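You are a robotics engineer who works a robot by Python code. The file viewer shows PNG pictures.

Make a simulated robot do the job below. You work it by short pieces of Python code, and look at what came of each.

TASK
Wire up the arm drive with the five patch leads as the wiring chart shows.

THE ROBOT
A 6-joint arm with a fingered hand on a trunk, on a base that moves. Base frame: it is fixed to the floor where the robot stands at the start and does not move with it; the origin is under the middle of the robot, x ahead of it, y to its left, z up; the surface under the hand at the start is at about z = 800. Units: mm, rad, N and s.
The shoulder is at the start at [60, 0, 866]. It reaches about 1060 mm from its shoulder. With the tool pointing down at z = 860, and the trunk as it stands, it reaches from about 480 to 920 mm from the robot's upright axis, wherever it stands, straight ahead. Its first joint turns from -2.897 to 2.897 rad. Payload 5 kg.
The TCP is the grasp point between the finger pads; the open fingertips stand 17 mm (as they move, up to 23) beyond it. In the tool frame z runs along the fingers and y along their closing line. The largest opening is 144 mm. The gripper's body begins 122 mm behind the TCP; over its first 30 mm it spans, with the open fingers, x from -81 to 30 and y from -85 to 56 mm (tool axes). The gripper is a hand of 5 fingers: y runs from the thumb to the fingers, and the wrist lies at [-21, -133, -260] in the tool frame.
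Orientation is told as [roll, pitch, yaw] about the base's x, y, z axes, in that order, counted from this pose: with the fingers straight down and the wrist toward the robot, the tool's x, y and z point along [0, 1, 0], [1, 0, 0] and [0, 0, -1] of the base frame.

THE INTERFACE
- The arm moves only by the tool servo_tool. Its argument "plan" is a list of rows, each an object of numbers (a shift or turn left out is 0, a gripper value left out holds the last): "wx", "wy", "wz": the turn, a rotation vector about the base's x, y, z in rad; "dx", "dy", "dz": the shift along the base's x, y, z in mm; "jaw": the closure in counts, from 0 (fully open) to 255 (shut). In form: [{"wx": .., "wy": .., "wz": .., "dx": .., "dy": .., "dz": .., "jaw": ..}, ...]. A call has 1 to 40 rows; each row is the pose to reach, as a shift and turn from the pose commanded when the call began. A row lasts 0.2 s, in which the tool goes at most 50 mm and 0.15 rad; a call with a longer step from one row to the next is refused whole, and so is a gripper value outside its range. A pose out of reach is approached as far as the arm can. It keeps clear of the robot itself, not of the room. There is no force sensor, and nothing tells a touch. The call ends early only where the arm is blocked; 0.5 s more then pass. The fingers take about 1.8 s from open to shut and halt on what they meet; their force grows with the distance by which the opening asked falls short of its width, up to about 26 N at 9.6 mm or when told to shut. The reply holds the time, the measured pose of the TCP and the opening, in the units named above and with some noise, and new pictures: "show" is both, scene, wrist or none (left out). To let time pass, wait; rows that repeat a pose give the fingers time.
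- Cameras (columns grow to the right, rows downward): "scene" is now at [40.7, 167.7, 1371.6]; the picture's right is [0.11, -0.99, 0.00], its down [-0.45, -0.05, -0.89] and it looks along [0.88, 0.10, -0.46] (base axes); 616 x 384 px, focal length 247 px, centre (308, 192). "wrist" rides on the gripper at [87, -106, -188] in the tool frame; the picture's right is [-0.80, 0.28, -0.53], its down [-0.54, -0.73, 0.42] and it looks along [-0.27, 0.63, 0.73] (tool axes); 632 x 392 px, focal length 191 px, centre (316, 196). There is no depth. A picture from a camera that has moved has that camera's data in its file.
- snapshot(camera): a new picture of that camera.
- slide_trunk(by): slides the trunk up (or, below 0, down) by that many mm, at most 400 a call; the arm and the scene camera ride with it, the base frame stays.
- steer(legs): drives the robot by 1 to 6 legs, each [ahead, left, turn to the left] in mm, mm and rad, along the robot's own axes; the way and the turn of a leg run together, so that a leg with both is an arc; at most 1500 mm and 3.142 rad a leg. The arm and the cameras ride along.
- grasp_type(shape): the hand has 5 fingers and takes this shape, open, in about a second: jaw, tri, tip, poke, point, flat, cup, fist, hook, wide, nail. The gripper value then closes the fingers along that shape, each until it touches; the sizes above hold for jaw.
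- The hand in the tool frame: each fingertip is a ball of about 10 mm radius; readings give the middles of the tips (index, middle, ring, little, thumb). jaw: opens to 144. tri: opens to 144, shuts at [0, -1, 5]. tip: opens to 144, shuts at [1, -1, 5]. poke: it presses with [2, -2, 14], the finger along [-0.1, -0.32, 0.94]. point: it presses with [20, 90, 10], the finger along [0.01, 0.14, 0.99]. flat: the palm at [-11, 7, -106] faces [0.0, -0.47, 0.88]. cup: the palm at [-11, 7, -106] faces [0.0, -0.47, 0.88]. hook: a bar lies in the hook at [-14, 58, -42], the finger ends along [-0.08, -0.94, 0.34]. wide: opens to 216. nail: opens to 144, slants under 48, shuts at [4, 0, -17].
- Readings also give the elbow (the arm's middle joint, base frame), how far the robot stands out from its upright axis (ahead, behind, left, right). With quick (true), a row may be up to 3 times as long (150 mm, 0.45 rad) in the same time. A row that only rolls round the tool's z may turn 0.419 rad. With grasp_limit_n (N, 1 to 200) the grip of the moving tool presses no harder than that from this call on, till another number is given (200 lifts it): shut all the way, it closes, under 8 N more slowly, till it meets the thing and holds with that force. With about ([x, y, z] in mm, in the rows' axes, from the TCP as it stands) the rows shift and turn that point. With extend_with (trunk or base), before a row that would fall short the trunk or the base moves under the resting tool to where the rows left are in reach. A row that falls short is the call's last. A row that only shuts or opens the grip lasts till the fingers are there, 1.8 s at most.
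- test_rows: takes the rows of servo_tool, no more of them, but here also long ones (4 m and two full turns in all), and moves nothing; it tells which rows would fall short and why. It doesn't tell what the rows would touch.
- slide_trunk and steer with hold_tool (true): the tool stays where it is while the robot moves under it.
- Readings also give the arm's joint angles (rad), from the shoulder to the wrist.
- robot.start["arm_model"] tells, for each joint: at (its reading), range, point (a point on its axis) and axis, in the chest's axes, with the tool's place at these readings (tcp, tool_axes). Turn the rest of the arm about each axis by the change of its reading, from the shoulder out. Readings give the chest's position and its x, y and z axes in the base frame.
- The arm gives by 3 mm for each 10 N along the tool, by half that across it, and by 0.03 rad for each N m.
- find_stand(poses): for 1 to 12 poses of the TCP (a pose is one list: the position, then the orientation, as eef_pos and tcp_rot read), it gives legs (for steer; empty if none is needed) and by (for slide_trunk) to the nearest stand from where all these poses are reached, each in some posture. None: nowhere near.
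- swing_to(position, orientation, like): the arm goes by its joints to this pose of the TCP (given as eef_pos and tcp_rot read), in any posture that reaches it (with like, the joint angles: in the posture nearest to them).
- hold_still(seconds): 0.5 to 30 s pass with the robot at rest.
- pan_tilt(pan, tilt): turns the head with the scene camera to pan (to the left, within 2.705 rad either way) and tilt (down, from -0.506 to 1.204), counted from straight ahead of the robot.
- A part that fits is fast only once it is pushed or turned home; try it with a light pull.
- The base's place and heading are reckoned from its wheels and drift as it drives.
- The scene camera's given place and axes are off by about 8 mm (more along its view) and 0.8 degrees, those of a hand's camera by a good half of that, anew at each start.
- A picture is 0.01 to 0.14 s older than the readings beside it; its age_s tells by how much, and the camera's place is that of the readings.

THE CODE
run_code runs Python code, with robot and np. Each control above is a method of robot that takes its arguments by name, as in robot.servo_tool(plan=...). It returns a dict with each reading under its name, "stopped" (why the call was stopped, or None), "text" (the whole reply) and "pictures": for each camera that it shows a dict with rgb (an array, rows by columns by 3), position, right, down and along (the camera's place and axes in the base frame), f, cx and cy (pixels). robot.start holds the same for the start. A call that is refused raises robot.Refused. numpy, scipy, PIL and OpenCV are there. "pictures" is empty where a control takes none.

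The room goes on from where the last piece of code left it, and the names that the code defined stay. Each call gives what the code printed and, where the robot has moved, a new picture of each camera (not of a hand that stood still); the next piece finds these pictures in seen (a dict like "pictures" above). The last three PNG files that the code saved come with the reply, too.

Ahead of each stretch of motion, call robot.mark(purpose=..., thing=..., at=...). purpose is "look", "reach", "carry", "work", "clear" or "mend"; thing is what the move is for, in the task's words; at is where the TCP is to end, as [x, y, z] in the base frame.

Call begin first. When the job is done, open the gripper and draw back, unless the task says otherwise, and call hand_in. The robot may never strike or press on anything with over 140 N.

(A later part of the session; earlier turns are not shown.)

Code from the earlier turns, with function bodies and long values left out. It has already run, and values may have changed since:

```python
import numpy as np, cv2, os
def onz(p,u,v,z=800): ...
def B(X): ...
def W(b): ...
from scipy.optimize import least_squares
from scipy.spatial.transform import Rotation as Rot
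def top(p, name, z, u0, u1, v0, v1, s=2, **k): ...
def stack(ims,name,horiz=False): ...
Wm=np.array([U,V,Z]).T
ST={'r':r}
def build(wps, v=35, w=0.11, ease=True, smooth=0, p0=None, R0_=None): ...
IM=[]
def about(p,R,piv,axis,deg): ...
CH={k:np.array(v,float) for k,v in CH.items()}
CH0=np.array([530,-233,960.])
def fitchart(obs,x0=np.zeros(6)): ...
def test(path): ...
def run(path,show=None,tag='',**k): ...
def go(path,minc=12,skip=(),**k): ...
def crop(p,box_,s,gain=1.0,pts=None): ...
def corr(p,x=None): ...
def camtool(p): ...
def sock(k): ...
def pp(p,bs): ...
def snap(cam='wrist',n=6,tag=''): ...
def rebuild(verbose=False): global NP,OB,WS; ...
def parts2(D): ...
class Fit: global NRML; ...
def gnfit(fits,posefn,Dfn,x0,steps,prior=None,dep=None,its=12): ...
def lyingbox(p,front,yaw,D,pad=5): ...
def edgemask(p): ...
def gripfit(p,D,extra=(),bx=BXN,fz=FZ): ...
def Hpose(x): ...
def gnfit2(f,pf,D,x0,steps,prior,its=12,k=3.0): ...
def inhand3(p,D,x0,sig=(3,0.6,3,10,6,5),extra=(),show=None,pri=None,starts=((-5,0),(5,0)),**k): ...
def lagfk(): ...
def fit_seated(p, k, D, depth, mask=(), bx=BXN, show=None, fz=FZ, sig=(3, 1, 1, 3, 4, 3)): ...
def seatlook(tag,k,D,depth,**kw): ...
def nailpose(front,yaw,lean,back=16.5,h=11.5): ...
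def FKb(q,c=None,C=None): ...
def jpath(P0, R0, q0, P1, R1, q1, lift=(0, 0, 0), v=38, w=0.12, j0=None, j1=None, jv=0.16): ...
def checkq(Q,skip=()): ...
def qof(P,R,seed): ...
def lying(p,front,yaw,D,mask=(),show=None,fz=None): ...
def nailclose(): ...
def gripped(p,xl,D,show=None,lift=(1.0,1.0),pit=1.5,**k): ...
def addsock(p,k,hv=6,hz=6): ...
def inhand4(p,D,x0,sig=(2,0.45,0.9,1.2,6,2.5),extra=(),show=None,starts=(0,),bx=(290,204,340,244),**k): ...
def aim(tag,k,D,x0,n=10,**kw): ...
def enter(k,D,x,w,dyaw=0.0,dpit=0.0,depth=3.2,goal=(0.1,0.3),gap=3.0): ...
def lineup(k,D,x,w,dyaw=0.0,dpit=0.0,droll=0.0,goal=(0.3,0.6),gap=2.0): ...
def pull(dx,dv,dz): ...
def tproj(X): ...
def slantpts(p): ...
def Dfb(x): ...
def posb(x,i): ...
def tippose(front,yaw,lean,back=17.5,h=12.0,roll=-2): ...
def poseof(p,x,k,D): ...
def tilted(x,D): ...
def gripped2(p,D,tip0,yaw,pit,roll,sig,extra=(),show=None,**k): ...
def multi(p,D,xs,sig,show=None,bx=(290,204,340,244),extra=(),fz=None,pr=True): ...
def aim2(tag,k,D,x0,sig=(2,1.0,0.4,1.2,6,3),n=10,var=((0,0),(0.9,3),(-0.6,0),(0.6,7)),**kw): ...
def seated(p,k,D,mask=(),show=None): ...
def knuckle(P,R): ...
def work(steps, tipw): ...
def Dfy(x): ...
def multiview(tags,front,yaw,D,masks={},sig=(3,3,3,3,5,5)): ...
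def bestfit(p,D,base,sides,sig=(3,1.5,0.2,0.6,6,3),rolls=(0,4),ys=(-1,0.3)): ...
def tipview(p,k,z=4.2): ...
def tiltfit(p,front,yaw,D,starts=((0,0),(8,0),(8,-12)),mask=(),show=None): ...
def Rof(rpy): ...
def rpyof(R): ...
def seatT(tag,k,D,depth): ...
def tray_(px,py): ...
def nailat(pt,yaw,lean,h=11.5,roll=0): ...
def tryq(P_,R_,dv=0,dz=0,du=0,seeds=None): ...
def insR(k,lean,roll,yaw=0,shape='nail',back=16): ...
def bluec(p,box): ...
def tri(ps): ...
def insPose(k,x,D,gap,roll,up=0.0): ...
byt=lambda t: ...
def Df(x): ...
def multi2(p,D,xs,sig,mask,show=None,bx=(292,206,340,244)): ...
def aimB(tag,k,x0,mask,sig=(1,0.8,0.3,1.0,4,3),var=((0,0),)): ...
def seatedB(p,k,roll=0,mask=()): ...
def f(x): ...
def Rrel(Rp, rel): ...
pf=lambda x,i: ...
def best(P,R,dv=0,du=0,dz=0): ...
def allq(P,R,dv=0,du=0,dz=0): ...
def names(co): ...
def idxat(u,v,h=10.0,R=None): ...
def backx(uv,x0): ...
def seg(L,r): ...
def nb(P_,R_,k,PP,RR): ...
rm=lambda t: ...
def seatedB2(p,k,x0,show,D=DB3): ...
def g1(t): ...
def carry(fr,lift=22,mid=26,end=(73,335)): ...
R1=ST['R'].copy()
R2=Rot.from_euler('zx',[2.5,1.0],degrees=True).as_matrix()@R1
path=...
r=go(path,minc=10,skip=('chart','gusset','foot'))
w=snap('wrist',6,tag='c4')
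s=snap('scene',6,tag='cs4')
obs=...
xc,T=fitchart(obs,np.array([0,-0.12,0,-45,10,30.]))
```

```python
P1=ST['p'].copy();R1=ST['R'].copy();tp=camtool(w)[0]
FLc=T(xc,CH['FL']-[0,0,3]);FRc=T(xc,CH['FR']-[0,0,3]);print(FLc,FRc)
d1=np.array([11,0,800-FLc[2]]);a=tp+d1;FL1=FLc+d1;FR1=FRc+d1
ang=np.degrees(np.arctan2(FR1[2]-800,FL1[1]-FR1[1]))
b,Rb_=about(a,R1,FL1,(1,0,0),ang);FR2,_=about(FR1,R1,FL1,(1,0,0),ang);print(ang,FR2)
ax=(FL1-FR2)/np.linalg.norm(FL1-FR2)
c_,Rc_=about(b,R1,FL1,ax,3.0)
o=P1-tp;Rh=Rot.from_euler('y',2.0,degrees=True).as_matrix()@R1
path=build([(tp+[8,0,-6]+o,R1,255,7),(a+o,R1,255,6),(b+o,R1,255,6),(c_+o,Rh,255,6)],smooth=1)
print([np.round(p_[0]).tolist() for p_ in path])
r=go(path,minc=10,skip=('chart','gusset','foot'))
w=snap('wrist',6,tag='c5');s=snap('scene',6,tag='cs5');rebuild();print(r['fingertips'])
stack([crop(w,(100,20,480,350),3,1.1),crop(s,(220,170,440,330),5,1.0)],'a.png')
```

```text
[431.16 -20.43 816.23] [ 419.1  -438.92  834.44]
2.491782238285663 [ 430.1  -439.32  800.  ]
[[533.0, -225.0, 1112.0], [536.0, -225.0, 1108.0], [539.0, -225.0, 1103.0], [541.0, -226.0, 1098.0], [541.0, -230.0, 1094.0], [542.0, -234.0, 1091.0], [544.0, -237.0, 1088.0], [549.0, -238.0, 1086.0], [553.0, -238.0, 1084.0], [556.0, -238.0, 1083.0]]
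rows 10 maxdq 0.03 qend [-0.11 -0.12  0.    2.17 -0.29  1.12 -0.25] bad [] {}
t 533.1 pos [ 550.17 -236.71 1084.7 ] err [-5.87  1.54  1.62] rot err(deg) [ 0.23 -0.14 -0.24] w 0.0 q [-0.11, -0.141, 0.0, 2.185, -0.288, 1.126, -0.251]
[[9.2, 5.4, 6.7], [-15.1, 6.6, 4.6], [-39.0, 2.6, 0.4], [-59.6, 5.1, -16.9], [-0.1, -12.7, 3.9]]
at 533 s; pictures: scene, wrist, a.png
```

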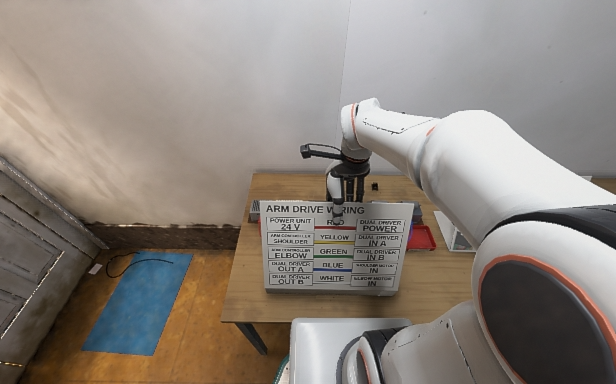

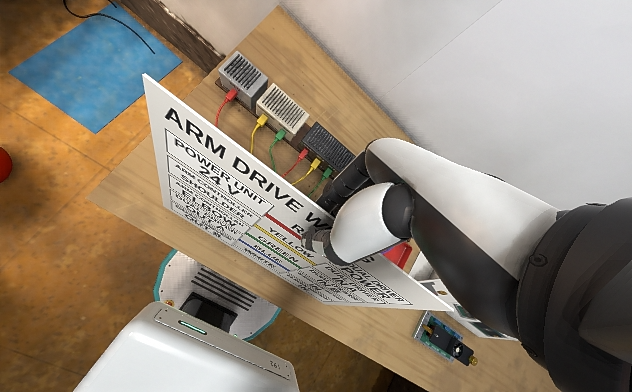

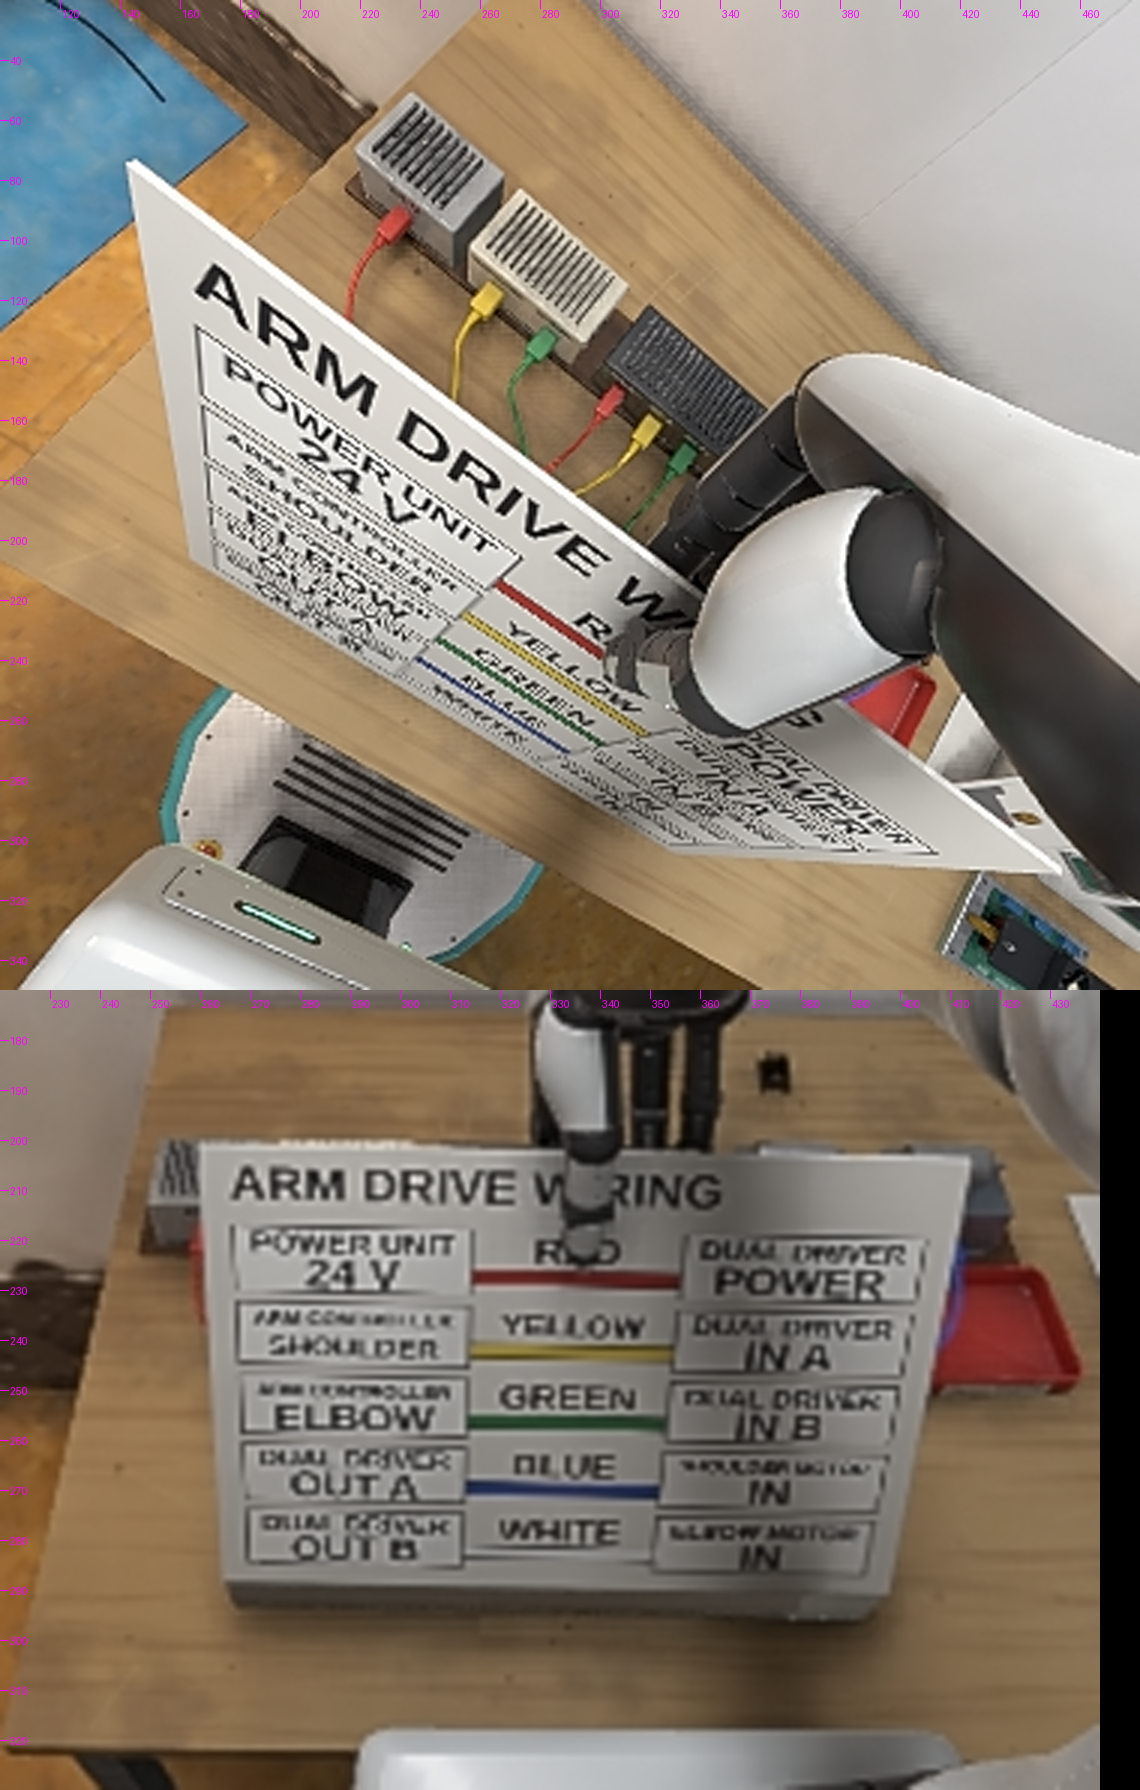

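```python
obs=[(w,'TL',np.array([142.3,73.7])),(w,'TR',np.array([454,310.7])),(w,'FRu',np.array([323.5,304])),(w,'FLu',np.array([163.3,205.3])),
(s,'TL',np.array([259.8,200.7])),(s,'TR',np.array([414.2,203.4])),(s,'FLu',np.array([265,287.9])),(s,'FRu',np.array([397.8,290.6])),(s,'FL',np.array([267.8,293.2])),(s,'FR',np.array([393.2,296]))]
xc,T=fitchart(obs,np.array([0,-0.05,0,-30,0,5.]))
for p_,n,uv in obs: print(n,np.round(pp(p_,[T(xc,CH[n])])[0]-uv,1))
print(camtool(w)[0])
# the original chart in the first pictures, for comparison
for i,p in enumerate(IM[:14]): print(i,p.get('cam'),p.get('tag'),p.get('stand'),np.round(B(p['position'])))
```

```text
rot [-0.3  -2.64 -1.57] t [-31.13   1.23   4.39] rms 0.843833229875798
{'TL': [570.0, -23.0, 1126.0], 'TR': [566.0, -442.0, 1128.0], 'FL': [435.0, -23.0, 803.0], 'FR': [430.0, -442.0, 805.0], 'BL': [618.0, -24.0, 811.0], 'BR': [613.0, -443.0, 814.0]}
TL [0.2 0.5]
TR [-1.1  0.1]
FRu [1.  1.8]
FLu [-0.3  1. ]
TL [-0.5 -0.5]
TR [-0.5 -0.3]
FLu [-0.4 -1.2]
FRu [ 0.  -0.8]
FL [-0.6 -1.3]
FR [-0.8 -1.2]
[ 549.24 -236.44 1084.87]
0 wrist prechart None [ 630. -146. 1362.]
1 scene  None [ 154. -161. 1644.]
2 wrist grip None [ 590. -144. 1295.]
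3 scene  None [ 154. -161. 1644.]
4 wrist test None [ 580. -147. 1297.]
5 scene  None [ 154. -161. 1644.]
6 wrist lift None [ 484. -146. 1331.]
7 scene  None [ 153. -161. 1644.]
8 wrist set None [ 403. -326. 1344.]
9 scene  None [ 153. -162. 1644.]
10 wrist set None [ 490. -471. 1309.]
11 scene  None [ 152. -162. 1644.]
12 wrist set None [ 440. -476. 1311.]
13 scene  None [ 153. -163. 1644.]
at 533 s; pictures: none, as the robot has not moved
```

```python
p0w,p0s=IM[0],IM[1]
P6=[CH[k] for k in ('TL','TR','FL','FR','FLu','FRu','BL','BR')]
tb=[np.array([343,112,800.]),np.array([343,-400,800.]),np.array([1018,112,800.]),sock('pw'),sock('mS'),sock('POWER'),np.array([920,-465,820.])]
stack([crop(p0s,(210,160,450,340),5,1.0,pts=pp(p0s,P6+tb)),crop(s,(210,160,450,340),5,1.0,pts=pp(s,P6+tb))],'a.png')
stack([crop(p0w,(60,20,460,340),4,1.0,pts=pp(p0w,P6+tb))],'b.png')
```

```text
at 533 s; pictures: a.png, b.png
```

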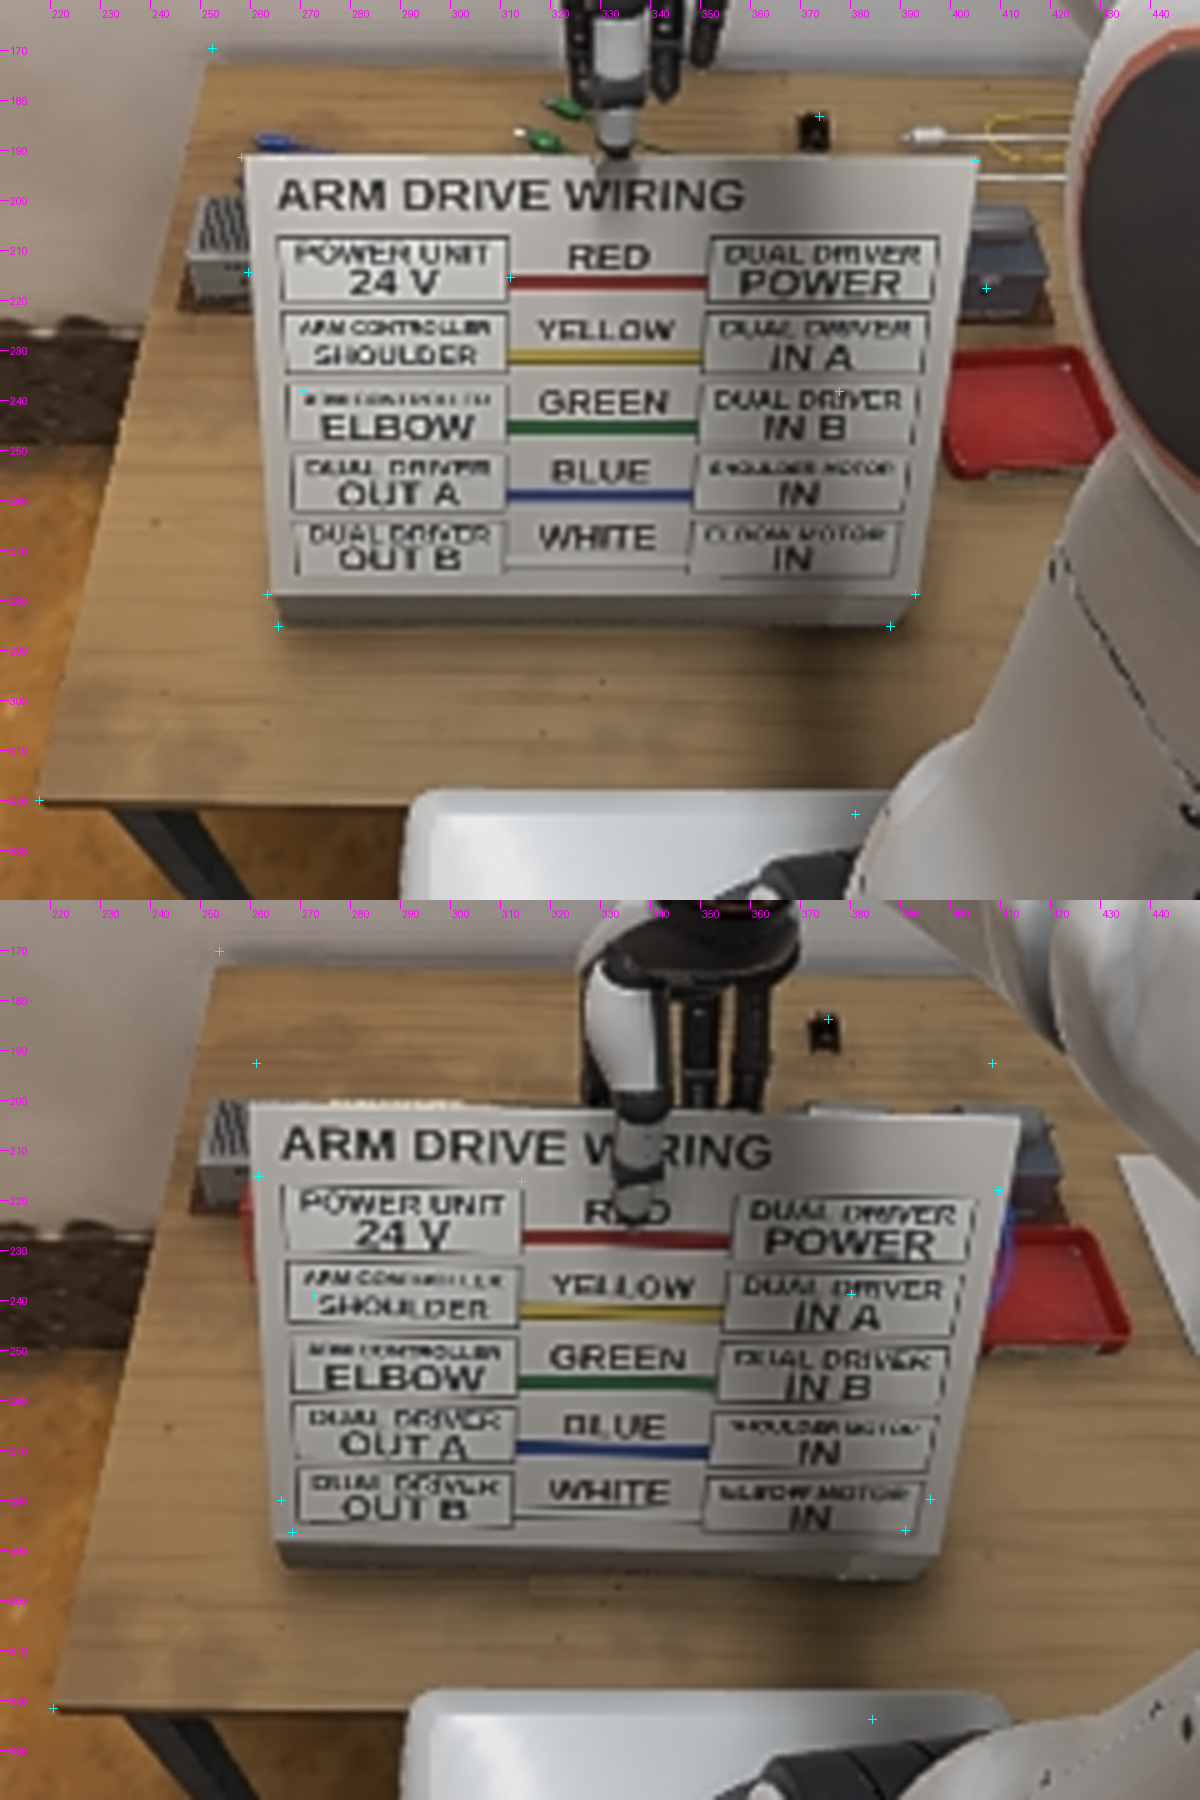

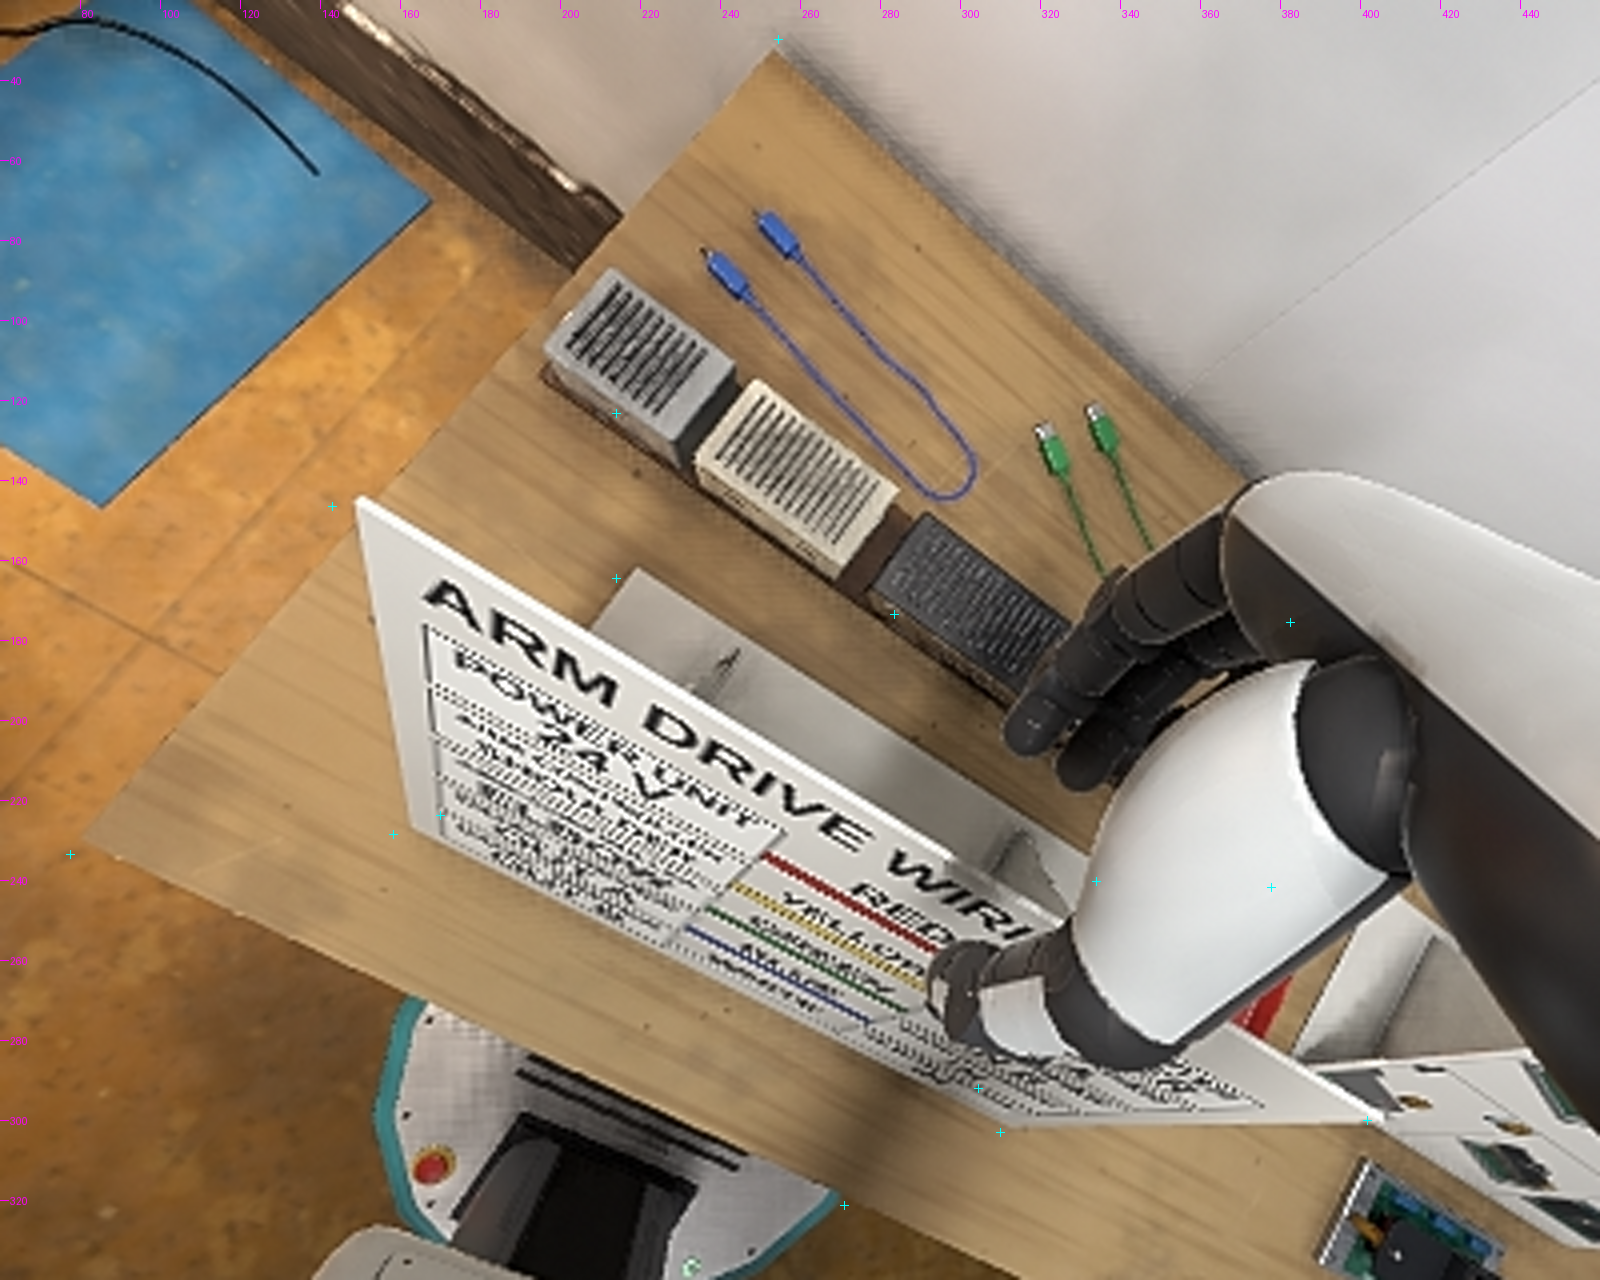

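```python
P1=ST['p'].copy();R1=ST['R'].copy()
Pu=P1-85*R1[:,2]
robot.mark(purpose='clear',thing='wiring chart',at=[float(a) for a in W(Pu)])
path=[(P1,R1,160)]+build([(P1-25*R1[:,2],R1,145,14),(Pu,R1,125,25)])
path=[(P1,R1,160)]+[(a,b,max(125,158-7*i)) for i,(a,b,j) in enumerate(path[1:])]
print(test(path)[:60])
r=run(path)
w=snap('wrist',10,tag='c6');s=snap('scene',6,tag='cs6');rebuild();print(r['fingertips'])
stack([crop(w,(100,20,480,350),3,1.1),crop(s,(220,170,440,330),5,1.0)],'a.png')
```

```text
every row is in reach
fingertips at the last pose, as now be
t 537.2 pos [ 591.18 -236.33 1157.4 ] err [-6.65  0.99  0.31] rot err(deg) [ 0.24 -0.2  -0.35] w 72.5 q [-0.099, -0.089, 0.0, 1.951, -0.365, 1.349, -0.332]
[[7.9, 47.0, 5.0], [-16.0, 46.2, 5.1], [-39.0, 46.6, 0.2], [-61.0, 50.2, -17.4], [0.1, -47.3, 4.0]]
at 537 s; pictures: scene, wrist, a.png
```

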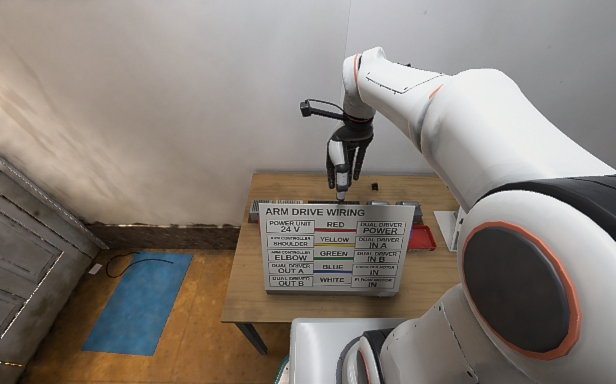

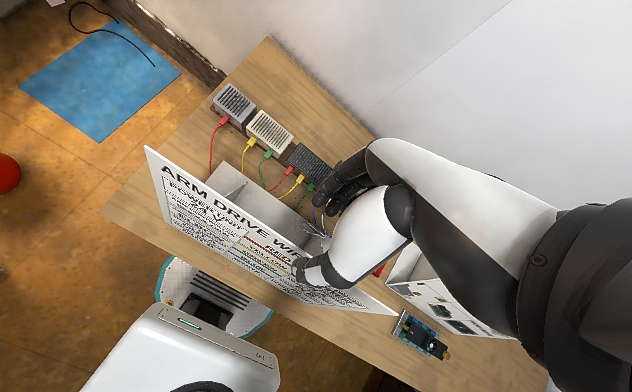

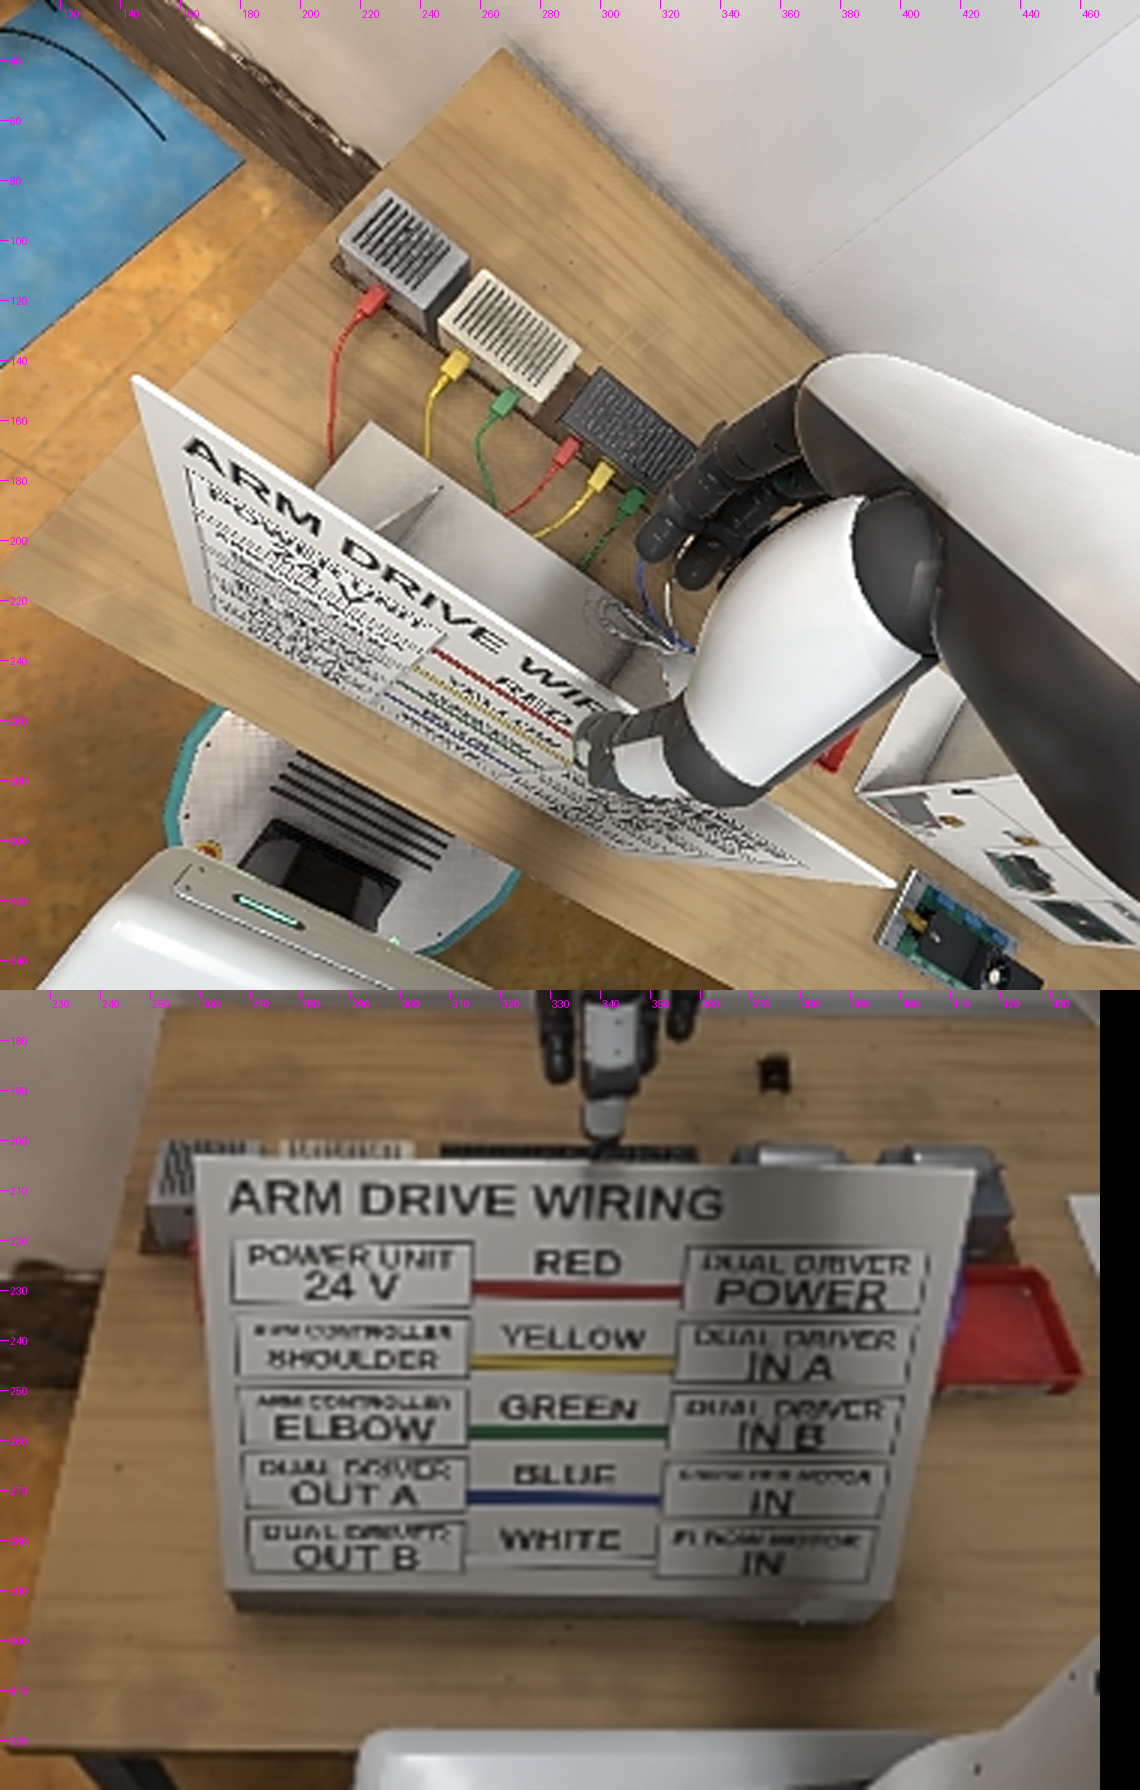

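```python
obs=[(w,'TL',np.array([143.7,145.7])),(w,'TR',np.array([399,315])),(w,'FRu',np.array([310.5,306.7])),(w,'FLu',np.array([164,220.3])),(w,'BL',np.array([223.3,160.2])),
(s,'TL',np.array([258.8,203])),(s,'TR',np.array([415.3,205.6])),(s,'FLu',np.array([265,289.3])),(s,'FRu',np.array([398.4,291.8])),(s,'FL',np.array([267.8,293.8])),(s,'FR',np.array([393.2,296.2]))]
xc,T=fitchart(obs,np.array([0,-0.05,0,-30,0,5.]))
for p_,n,uv in obs: print(n,np.round(pp(p_,[T(xc,CH[n])])[0]-uv,1))
for nm,P_ in (('foot centre',[548,-233,802]),('front edge',[456,-234,802]),('com',[540,-233,910]),('face centre',[530,-233,990]),('top',[606,-233,1119])):
    d=T(xc,np.array(P_,float))-P_;print(nm,d,np.linalg.norm(d).round(1))
# the same fit on the picture from before the chart was moved
obs0=[(p0s,'TL',np.array([258.8,191])),(p0s,'TR',np.array([405.8,191.6])),(p0s,'FLu',np.array([264.2,278.8])),(p0s,'FRu',np.array([393.6,278.8])),(p0s,'FL',np.array([266.8,285])),(p0s,'FR',np.array([388.8,284.8]))]
for p_,n,uv in obs0: print(n,np.round(onz(p_,uv,CH[n][2]) ,1),CH[n])
for p_,n,uv in obs[5:]: print(n,np.round(onz(p_,uv,T(xc,CH[n])[2]),1))
stack([top(p0s,None,828,500,760,-440,-720,3),top(s,None,828,500,760,-440,-720,3),top(g1('c1'),None,828,500,760,-440,-720,3)],'a.png')
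```

```text
rot [-0.54 -4.11 -1.31] t [-35.76   0.27   4.87] rms 1.0987626592420485
{'TL': [561.0, -23.0, 1127.0], 'TR': [558.0, -442.0, 1131.0], 'FL': [434.0, -25.0, 801.0], 'FR': [431.0, -444.0, 805.0], 'BL': [616.0, -25.0, 814.0], 'BR': [613.0, -444.0, 818.0]}
TL [0.4 0. ]
TR [-0.9  0.8]
FRu [-2.8 -0.3]
FLu [0.7 1.5]
BL [-1.2  2.1]
TL [-0.1 -0.3]
TR [-0.3 -0.9]
FLu [ 0.1 -1.3]
FRu [ 0.1 -1.5]
FL [-0.  -1.3]
FR [-0.1 -1.4]
foot centre [-24.51  -1.76   6.57] 25.4
front edge [-24.27   0.31  -0.02] 24.3
com [-32.21  -0.47   5.72] 32.7
face centre [-37.91   0.58   4.79] 38.2
top [-47.35   0.19   9.91] 48.4
Traceback (most recent call last):
  File "code428", line 9, in <module>
    for p_,n,uv in obs0: print(n,np.round(onz(p_,uv,CH[n][2]) ,1),CH[n])
                                          ~~~^^^^^^^^^^^^^^^^
  File "code3", line 7, in onz
    o,d=ray(p,u,v); return o+d*(z-o[2])/d[2]
        ~~~^^^^^^^
  File "code3", line 4, in ray
    d=np.array(p['along'])+np.array(p['right'])*(u-p['cx'])/p['f']+np.array(p['down'])*(v-p['cy'])/p['f']
                           ~~~~~~~~~~~~~~~~~~~~^^~~~~~~~~~~
ValueError: operands could not be broadcast together with shapes (3,) (2,)
at 537 s; pictures: none, as the robot has not moved
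```

```python
from scipy.ndimage import map_coordinates,gaussian_filter
def camof(p):
    q=corr(p);R=np.array([Wm.T@np.array(q[k]) for k in('right','down','along')]);return R,B(np.array(q['position'])),q['f'],q['cx'],q['cy']
def prj(cam,P):
    R,o,f,cx,cy=cam;d=(P-o)@R.T;return np.c_[cx+f*d[:,0]/d[:,2],cy+f*d[:,1]/d[:,2]]
def gray(p,sg=0.6):
    g=np.log(np.asarray(p['rgb'],float).mean(2)+8);return gaussian_filter(g,sg)-gaussian_filter(g,4)
def samp(g,uv): return map_coordinates(g,[uv[:,1]-0.5,uv[:,0]-0.5],order=3,mode='nearest')
c0=camof(p0s);c1_=camof(s);print(c0[1],c1_[1],prj(c0,CH['FL'][None]),pp(p0s,[CH['FL']]))
g0,g1_=gray(p0s),gray(s)
# static table-plane points seen in both
uu,vv=np.meshgrid(np.arange(330,1010,3.),np.arange(125,-520,-3.));Pt_=np.c_[uu.ravel(),vv.ravel(),np.full(uu.size,800.)]
a0,a1=prj(c0,Pt_),prj(c1_,Pt_)
def vis(a): return ~(((a[:,0]>252)&(a[:,0]<425)&(a[:,1]>176)&(a[:,1]<302))|((a[:,0]>283)&(a[:,1]>311))|((a[:,0]>315)&(a[:,0]<368)&(a[:,1]<200))|(a[:,0]>398)|((a[:,0]>240)&(a[:,1]>192)&(a[:,1]<228)))
m=vis(a0)&vis(a1)&(a0[:,1]<322);Pt_=Pt_[m];ref=samp(g1_,prj(c1_,Pt_))
def cam0(x): R,o,f,cx,cy=c0;Q=Rot.from_euler('z',x[2]*1e-3).as_matrix();return (R@Q.T,o+[x[0],x[1],0],f,cx,cy)
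sol=least_squares(lambda x:samp(g0,prj(cam0(x),Pt_))-ref,np.zeros(3),loss='soft_l1',f_scale=0.03,diff_step=None,x_scale=1);print('old camera correction',sol.x,np.std(sol.fun),np.std(ref));c0r=cam0(sol.x)
aa,bb=np.meshgrid(np.linspace(-0.01,1.01,150),np.linspace(-0.02,0.98,110));aa=aa.ravel()[:,None];bb=bb.ravel()[:,None]
Pf=(CH['FLu']*(1-aa)+CH['FRu']*aa)*(1-bb)+(CH['TL']*(1-aa)+CH['TR']*aa)*bb
aa2,bb2=np.meshgrid(np.linspace(0,1,150),np.linspace(-0.25,1,14));aa2=aa2.ravel()[:,None];bb2=bb2.ravel()[:,None]
Pl=(CH['FL']*(1-aa2)+CH['FR']*aa2)*(1-bb2)+(CH['FLu']*(1-aa2)+CH['FRu']*aa2)*bb2
Pa=np.vstack([Pf,Pl]);ref=samp(g0,prj(c0r,Pa))
def Tx(x,P): return (P-CH0)@Rot.from_rotvec(x[:3]*1e-2).as_matrix().T+CH0+x[3:]
x0=np.r_[xc[:3]*100,xc[3:]]
sol=least_squares(lambda x:samp(g1_,prj(c1_,Tx(x,Pa)))-ref,x0,loss='soft_l1',f_scale=0.05);print(np.degrees(sol.x[:3]*1e-2),sol.x[3:],np.std(sol.fun),np.std(ref))
for nm,P_ in (('foot centre',[548,-233,802]),('front edge',[456,-234,802]),('com',[540,-233,910]),('face centre',[530,-233,990]),('top',[606,-233,1119])):
    d=Tx(sol.x,np.array([P_],float))[0]-P_;print(nm,d,np.linalg.norm(d).round(1))
stack([top(p0s,None,828,500,760,-440,-720,2.5),top(s,None,828,500,760,-440,-720,2.5),top(g1('c1'),None,828,500,760,-440,-720,2.5)],'a.png')
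```

```text
[ 145.11 -166.69 1652.8 ] [ 148.9 -156.2 1652.4] [[265.8  285.23]] [array([265.8 , 285.23])]
old camera correction [ 0.64 -0.38 -1.08] 0.024485060980305774 0.10530565374014988
[-0.   -3.74 -1.04] [-41.01   3.36   4.49] 0.09053893585736804 0.17729482786048179
foot centre [-30.73   2.94   6.01] 31.4
front edge [-30.54   4.61  -0.  ] 30.9
com [-37.76   3.15   5.25] 38.3
face centre [-42.96   3.38   4.43] 43.3
top [-51.56   2.08   9.12] 52.4
at 537 s; pictures: a.png
```

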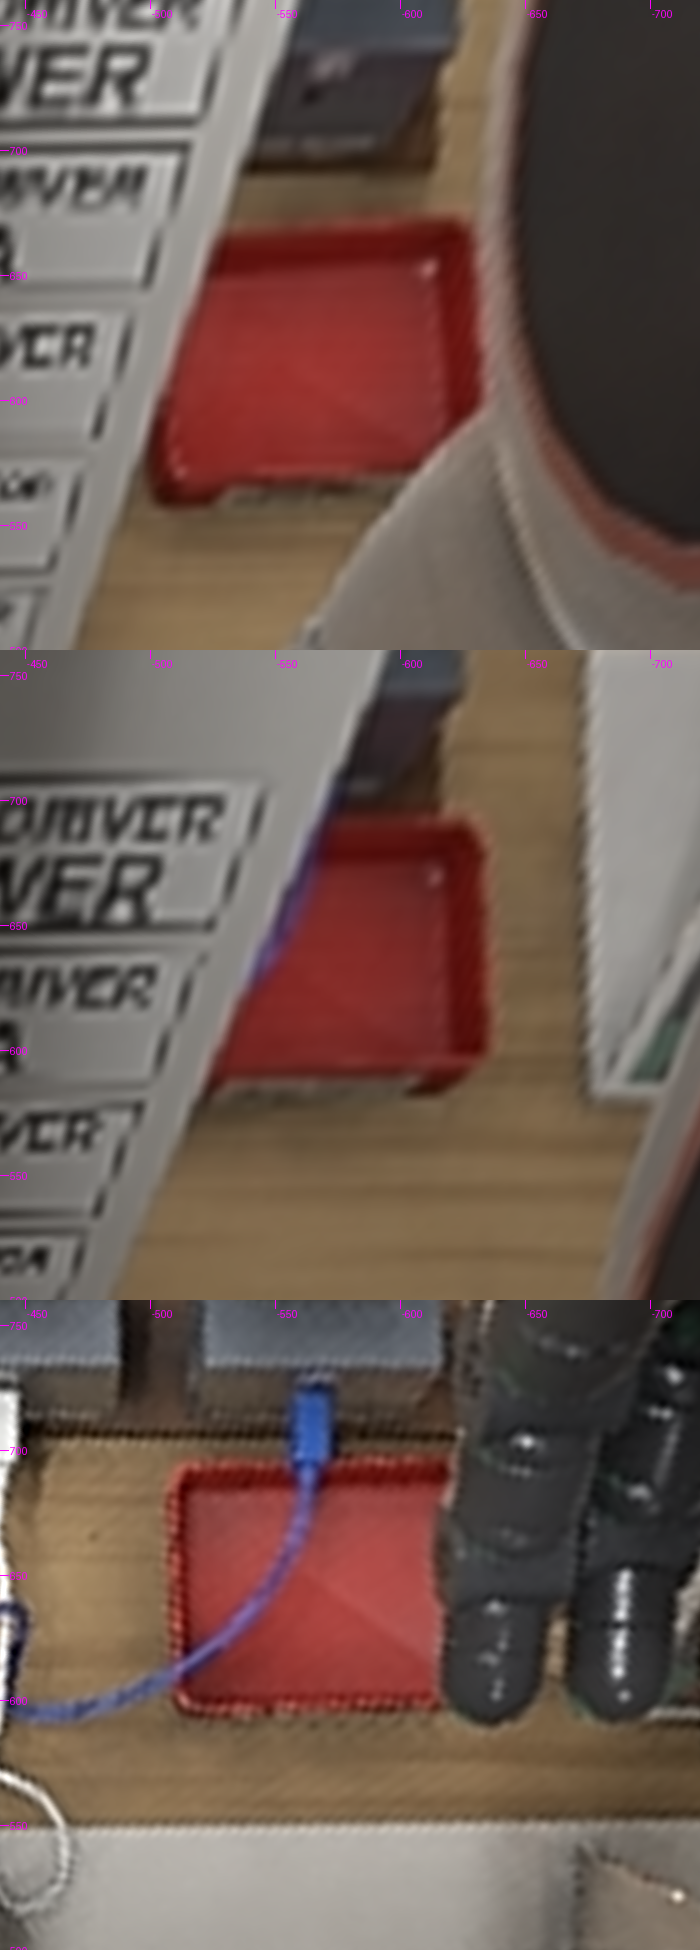

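```python
R1=ST['R'].copy();o=ST['p']-camtool(w)[0]
G=T(xc,np.array([586.9,-232.3,1079.2]));G[1]=-233;print(G,o)
robot.mark(purpose='mend',thing='wiring chart',at=[float(a) for a in W(G+[18,0,0])])
path=build([(G+o-35*R1[:,2],R1,160,22),(G+o,R1,180,14)])
r=go(path,minc=10,skip=('chart','gusset','foot'))
r=run([(G+o,R1,255)],grasp_limit_n=22);print(r['fingertips'])
Pq=G+o
path=build([(Pq+[-2,0,8],R1,255,5),(Pq+[4,0,15],R1,255,6),(Pq+[11,0,14],R1,255,6),(Pq+[12,0,4],R1,255,5)],smooth=1)
r=run(path)
w=snap('wrist',6,tag='c7');s=snap('scene',6,tag='cs7');rebuild()
def chartnow(s,x0):
    c1_=camof(s);g1_=gray(s)
    sol=least_squares(lambda x:samp(g1_,prj(c1_,Tx(x,Pa)))-ref,x0,loss='soft_l1',f_scale=0.05);print('rot',np.degrees(sol.x[:3]*1e-2),'res',np.std(sol.fun))
    for nm,P_ in (('FL',CH['FL']),('FR',CH['FR']),('foot centre',[548,-233,802]),('com',[540,-233,910]),('face centre',[530,-233,990]),('top',[606,-233,1119])):
        d=Tx(sol.x,np.array([P_],float))[0]-P_;print(nm,d,np.linalg.norm(d).round(1))
    return sol.x
xs0=sol.x.copy()
xs1=chartnow(s,np.r_[0,-9.5,-2,-27,3,10])
stack([crop(w,(100,20,480,350),3,1.1),crop(s,(220,170,440,330),5,1.0,pts=prj(camof(s),Tx(xs1,np.array(P6[:6]))))],'a.png')
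```

```text
[ 542.47 -233.   1087.83] [ 7.41 -1.63  0.13]
rows 7 maxdq 0.06 qend [-0.12 -0.14  0.    2.18 -0.3   1.13 -0.25] bad [] {}
t 539.1 pos [ 543.52 -234.74 1088.  ] err [-6.36 -0.11  0.04] rot err(deg) [ 0.24 -0.2  -0.3 ] w 44.3 q [-0.12, -0.164, 0.0, 2.199, -0.295, 1.138, -0.243]
t 541.0 pos [ 543.38 -234.88 1087.8 ] err [-6.5  -0.26 -0.16] rot err(deg) [ 0.14 -0.21 -0.24] w 0.0 q [-0.12, -0.164, 0.0, 2.199, -0.297, 1.138, -0.243]
[[8.7, 6.9, 6.1], [-15.0, 7.1, 3.7], [-39.1, 5.1, 0.6], [-61.0, 7.3, -17.0], [0.0, -12.7, 4.4]]
t 542.9 pos [ 555.26 -234.43 1092.7 ] err [-6.62  0.2   0.74] rot err(deg) [ 0.31  0.26 -0.18] w 0.0 q [-0.113, -0.129, 0.0, 2.155, -0.297, 1.155, -0.257]
rot [-1.09 -2.51 -1.77] res 0.09842419840283699
FL [-17.02   1.04   2.  ] 17.2
FR [-30.15   1.1    9.96] 31.8
foot centre [-23.63  -1.74   9.99] 25.7
com [-28.31   0.62   9.51] 29.9
face centre [-31.78   2.5    8.98] 33.1
top [-37.5    2.72  12.18] 39.5
at 543 s; pictures: scene, wrist, a.png
```

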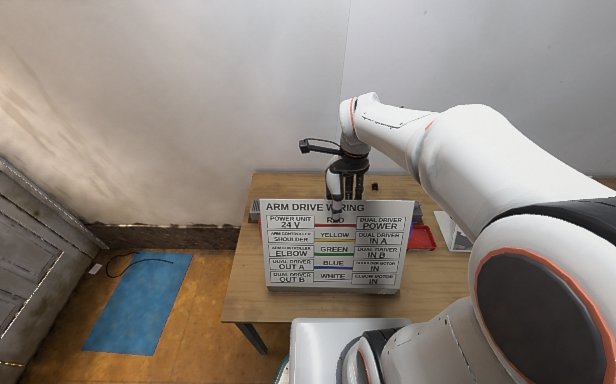

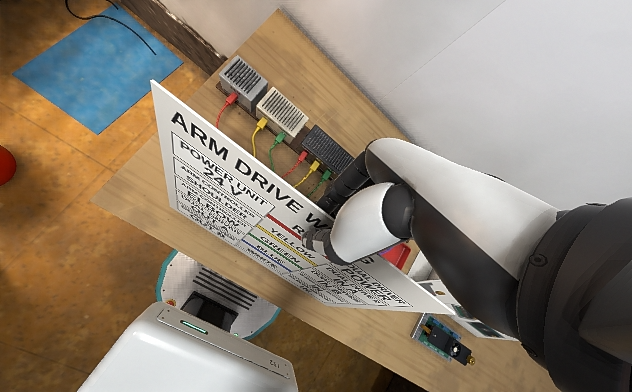

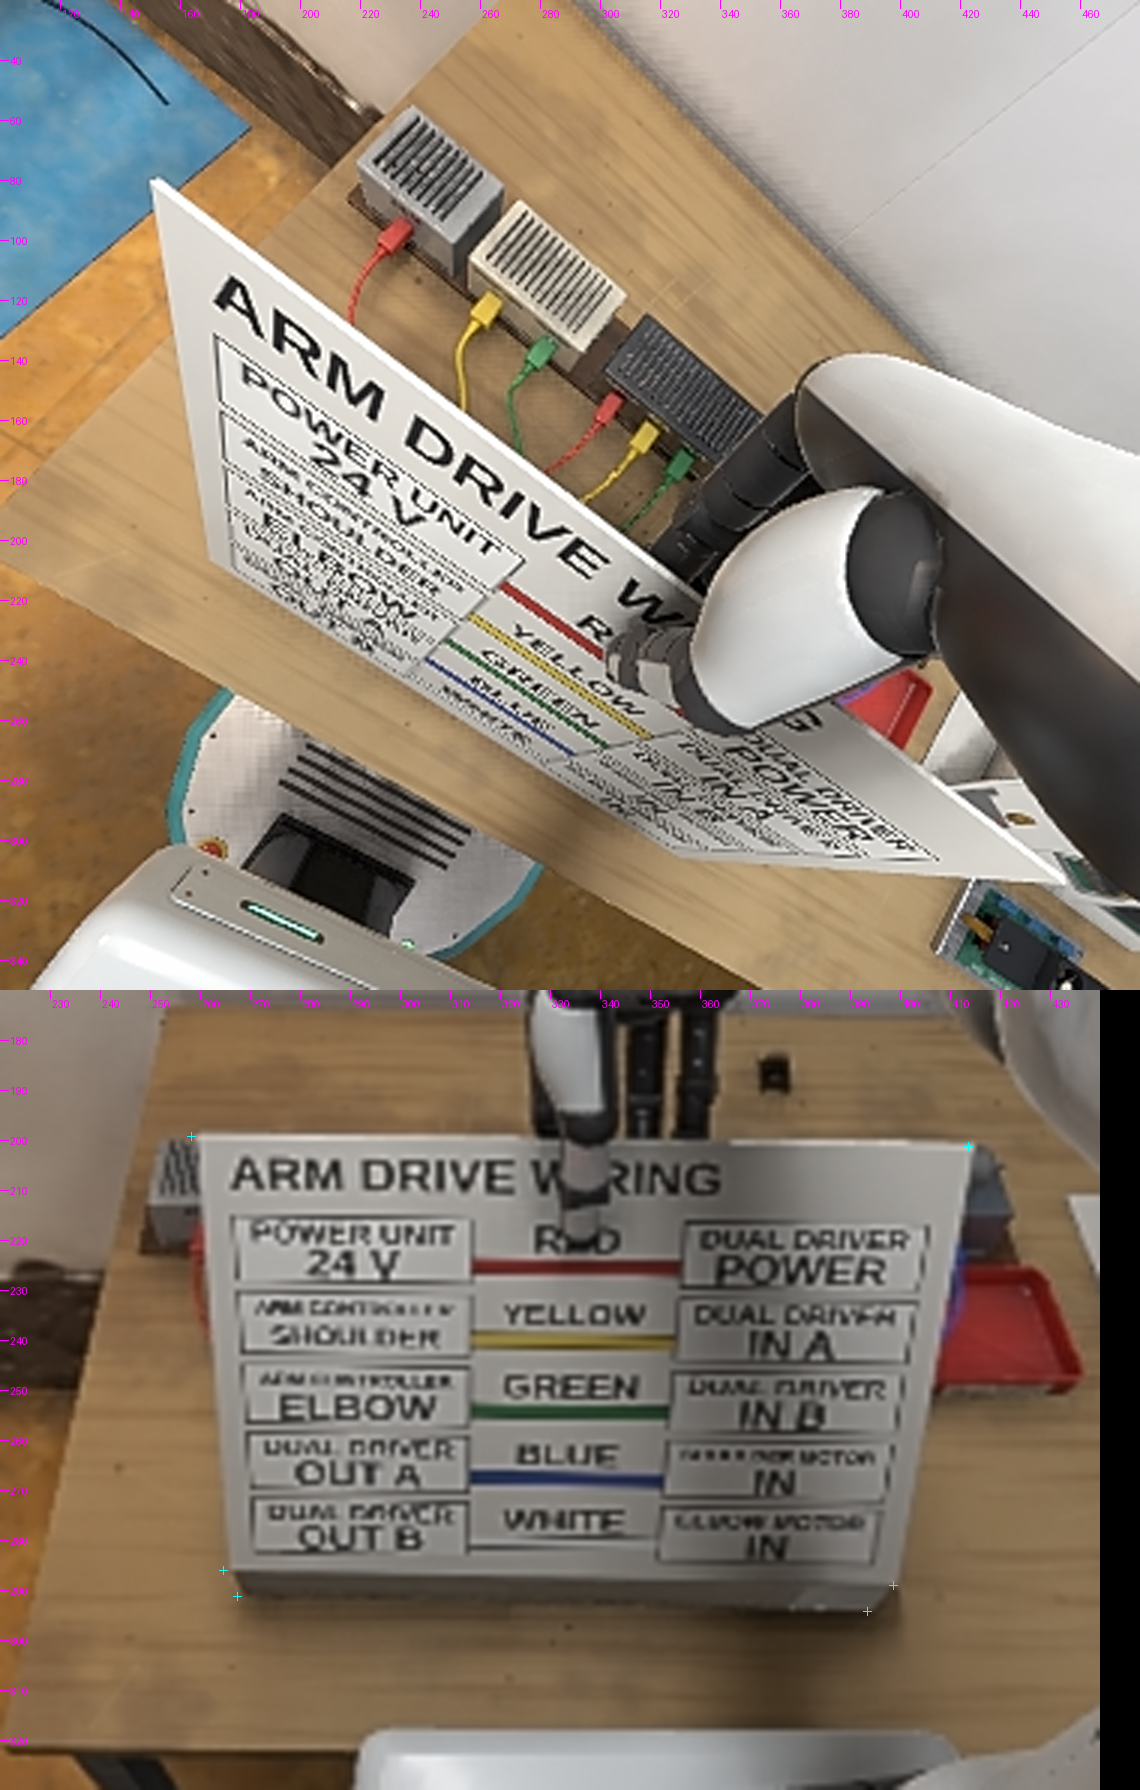

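```python
Pq=ST['p'].copy();R2=Rot.from_euler('zy',[2.5,-2.0],degrees=True).as_matrix()@R1
path=build([(Pq+[1,0,12],R1,255,6),(Pq+[10,0,14],R2,255,6),(Pq+[12,0,4],R2,255,5)],smooth=1)
r=run(path)
w=snap('wrist',6,tag='c8');s=snap('scene',6,tag='cs8');rebuild()
xs2=chartnow(s,xs1+[0,-1,1,12,0,3])
stack([crop(w,(100,20,480,350),3,1.1),crop(s,(220,170,440,330),5,1.0,pts=prj(camof(s),Tx(xs2,np.array(P6[:6]))))],'a.png')
```

```text
t 545.0 pos [ 567.42 -234.12 1095.8 ] err [-6.46  0.51 -0.16] rot err(deg) [0.32 0.21 0.02] w 0.0 q [-0.115, -0.124, 0.0, 2.138, -0.284, 1.129, -0.298]
rot [-1.28 -1.38  0.38] res 0.10516068159688428
FL [-17.85  -4.53   7.43] 19.9
FR [-15.16  -4.37  17.01] 23.2
foot centre [-16.52  -3.83  14.38] 22.2
com [-19.13  -1.48  14.13] 23.8
face centre [-21.06   0.23  13.85] 25.2
top [-24.2    3.64  15.61] 29.0
at 545 s; pictures: scene, wrist, a.png
```

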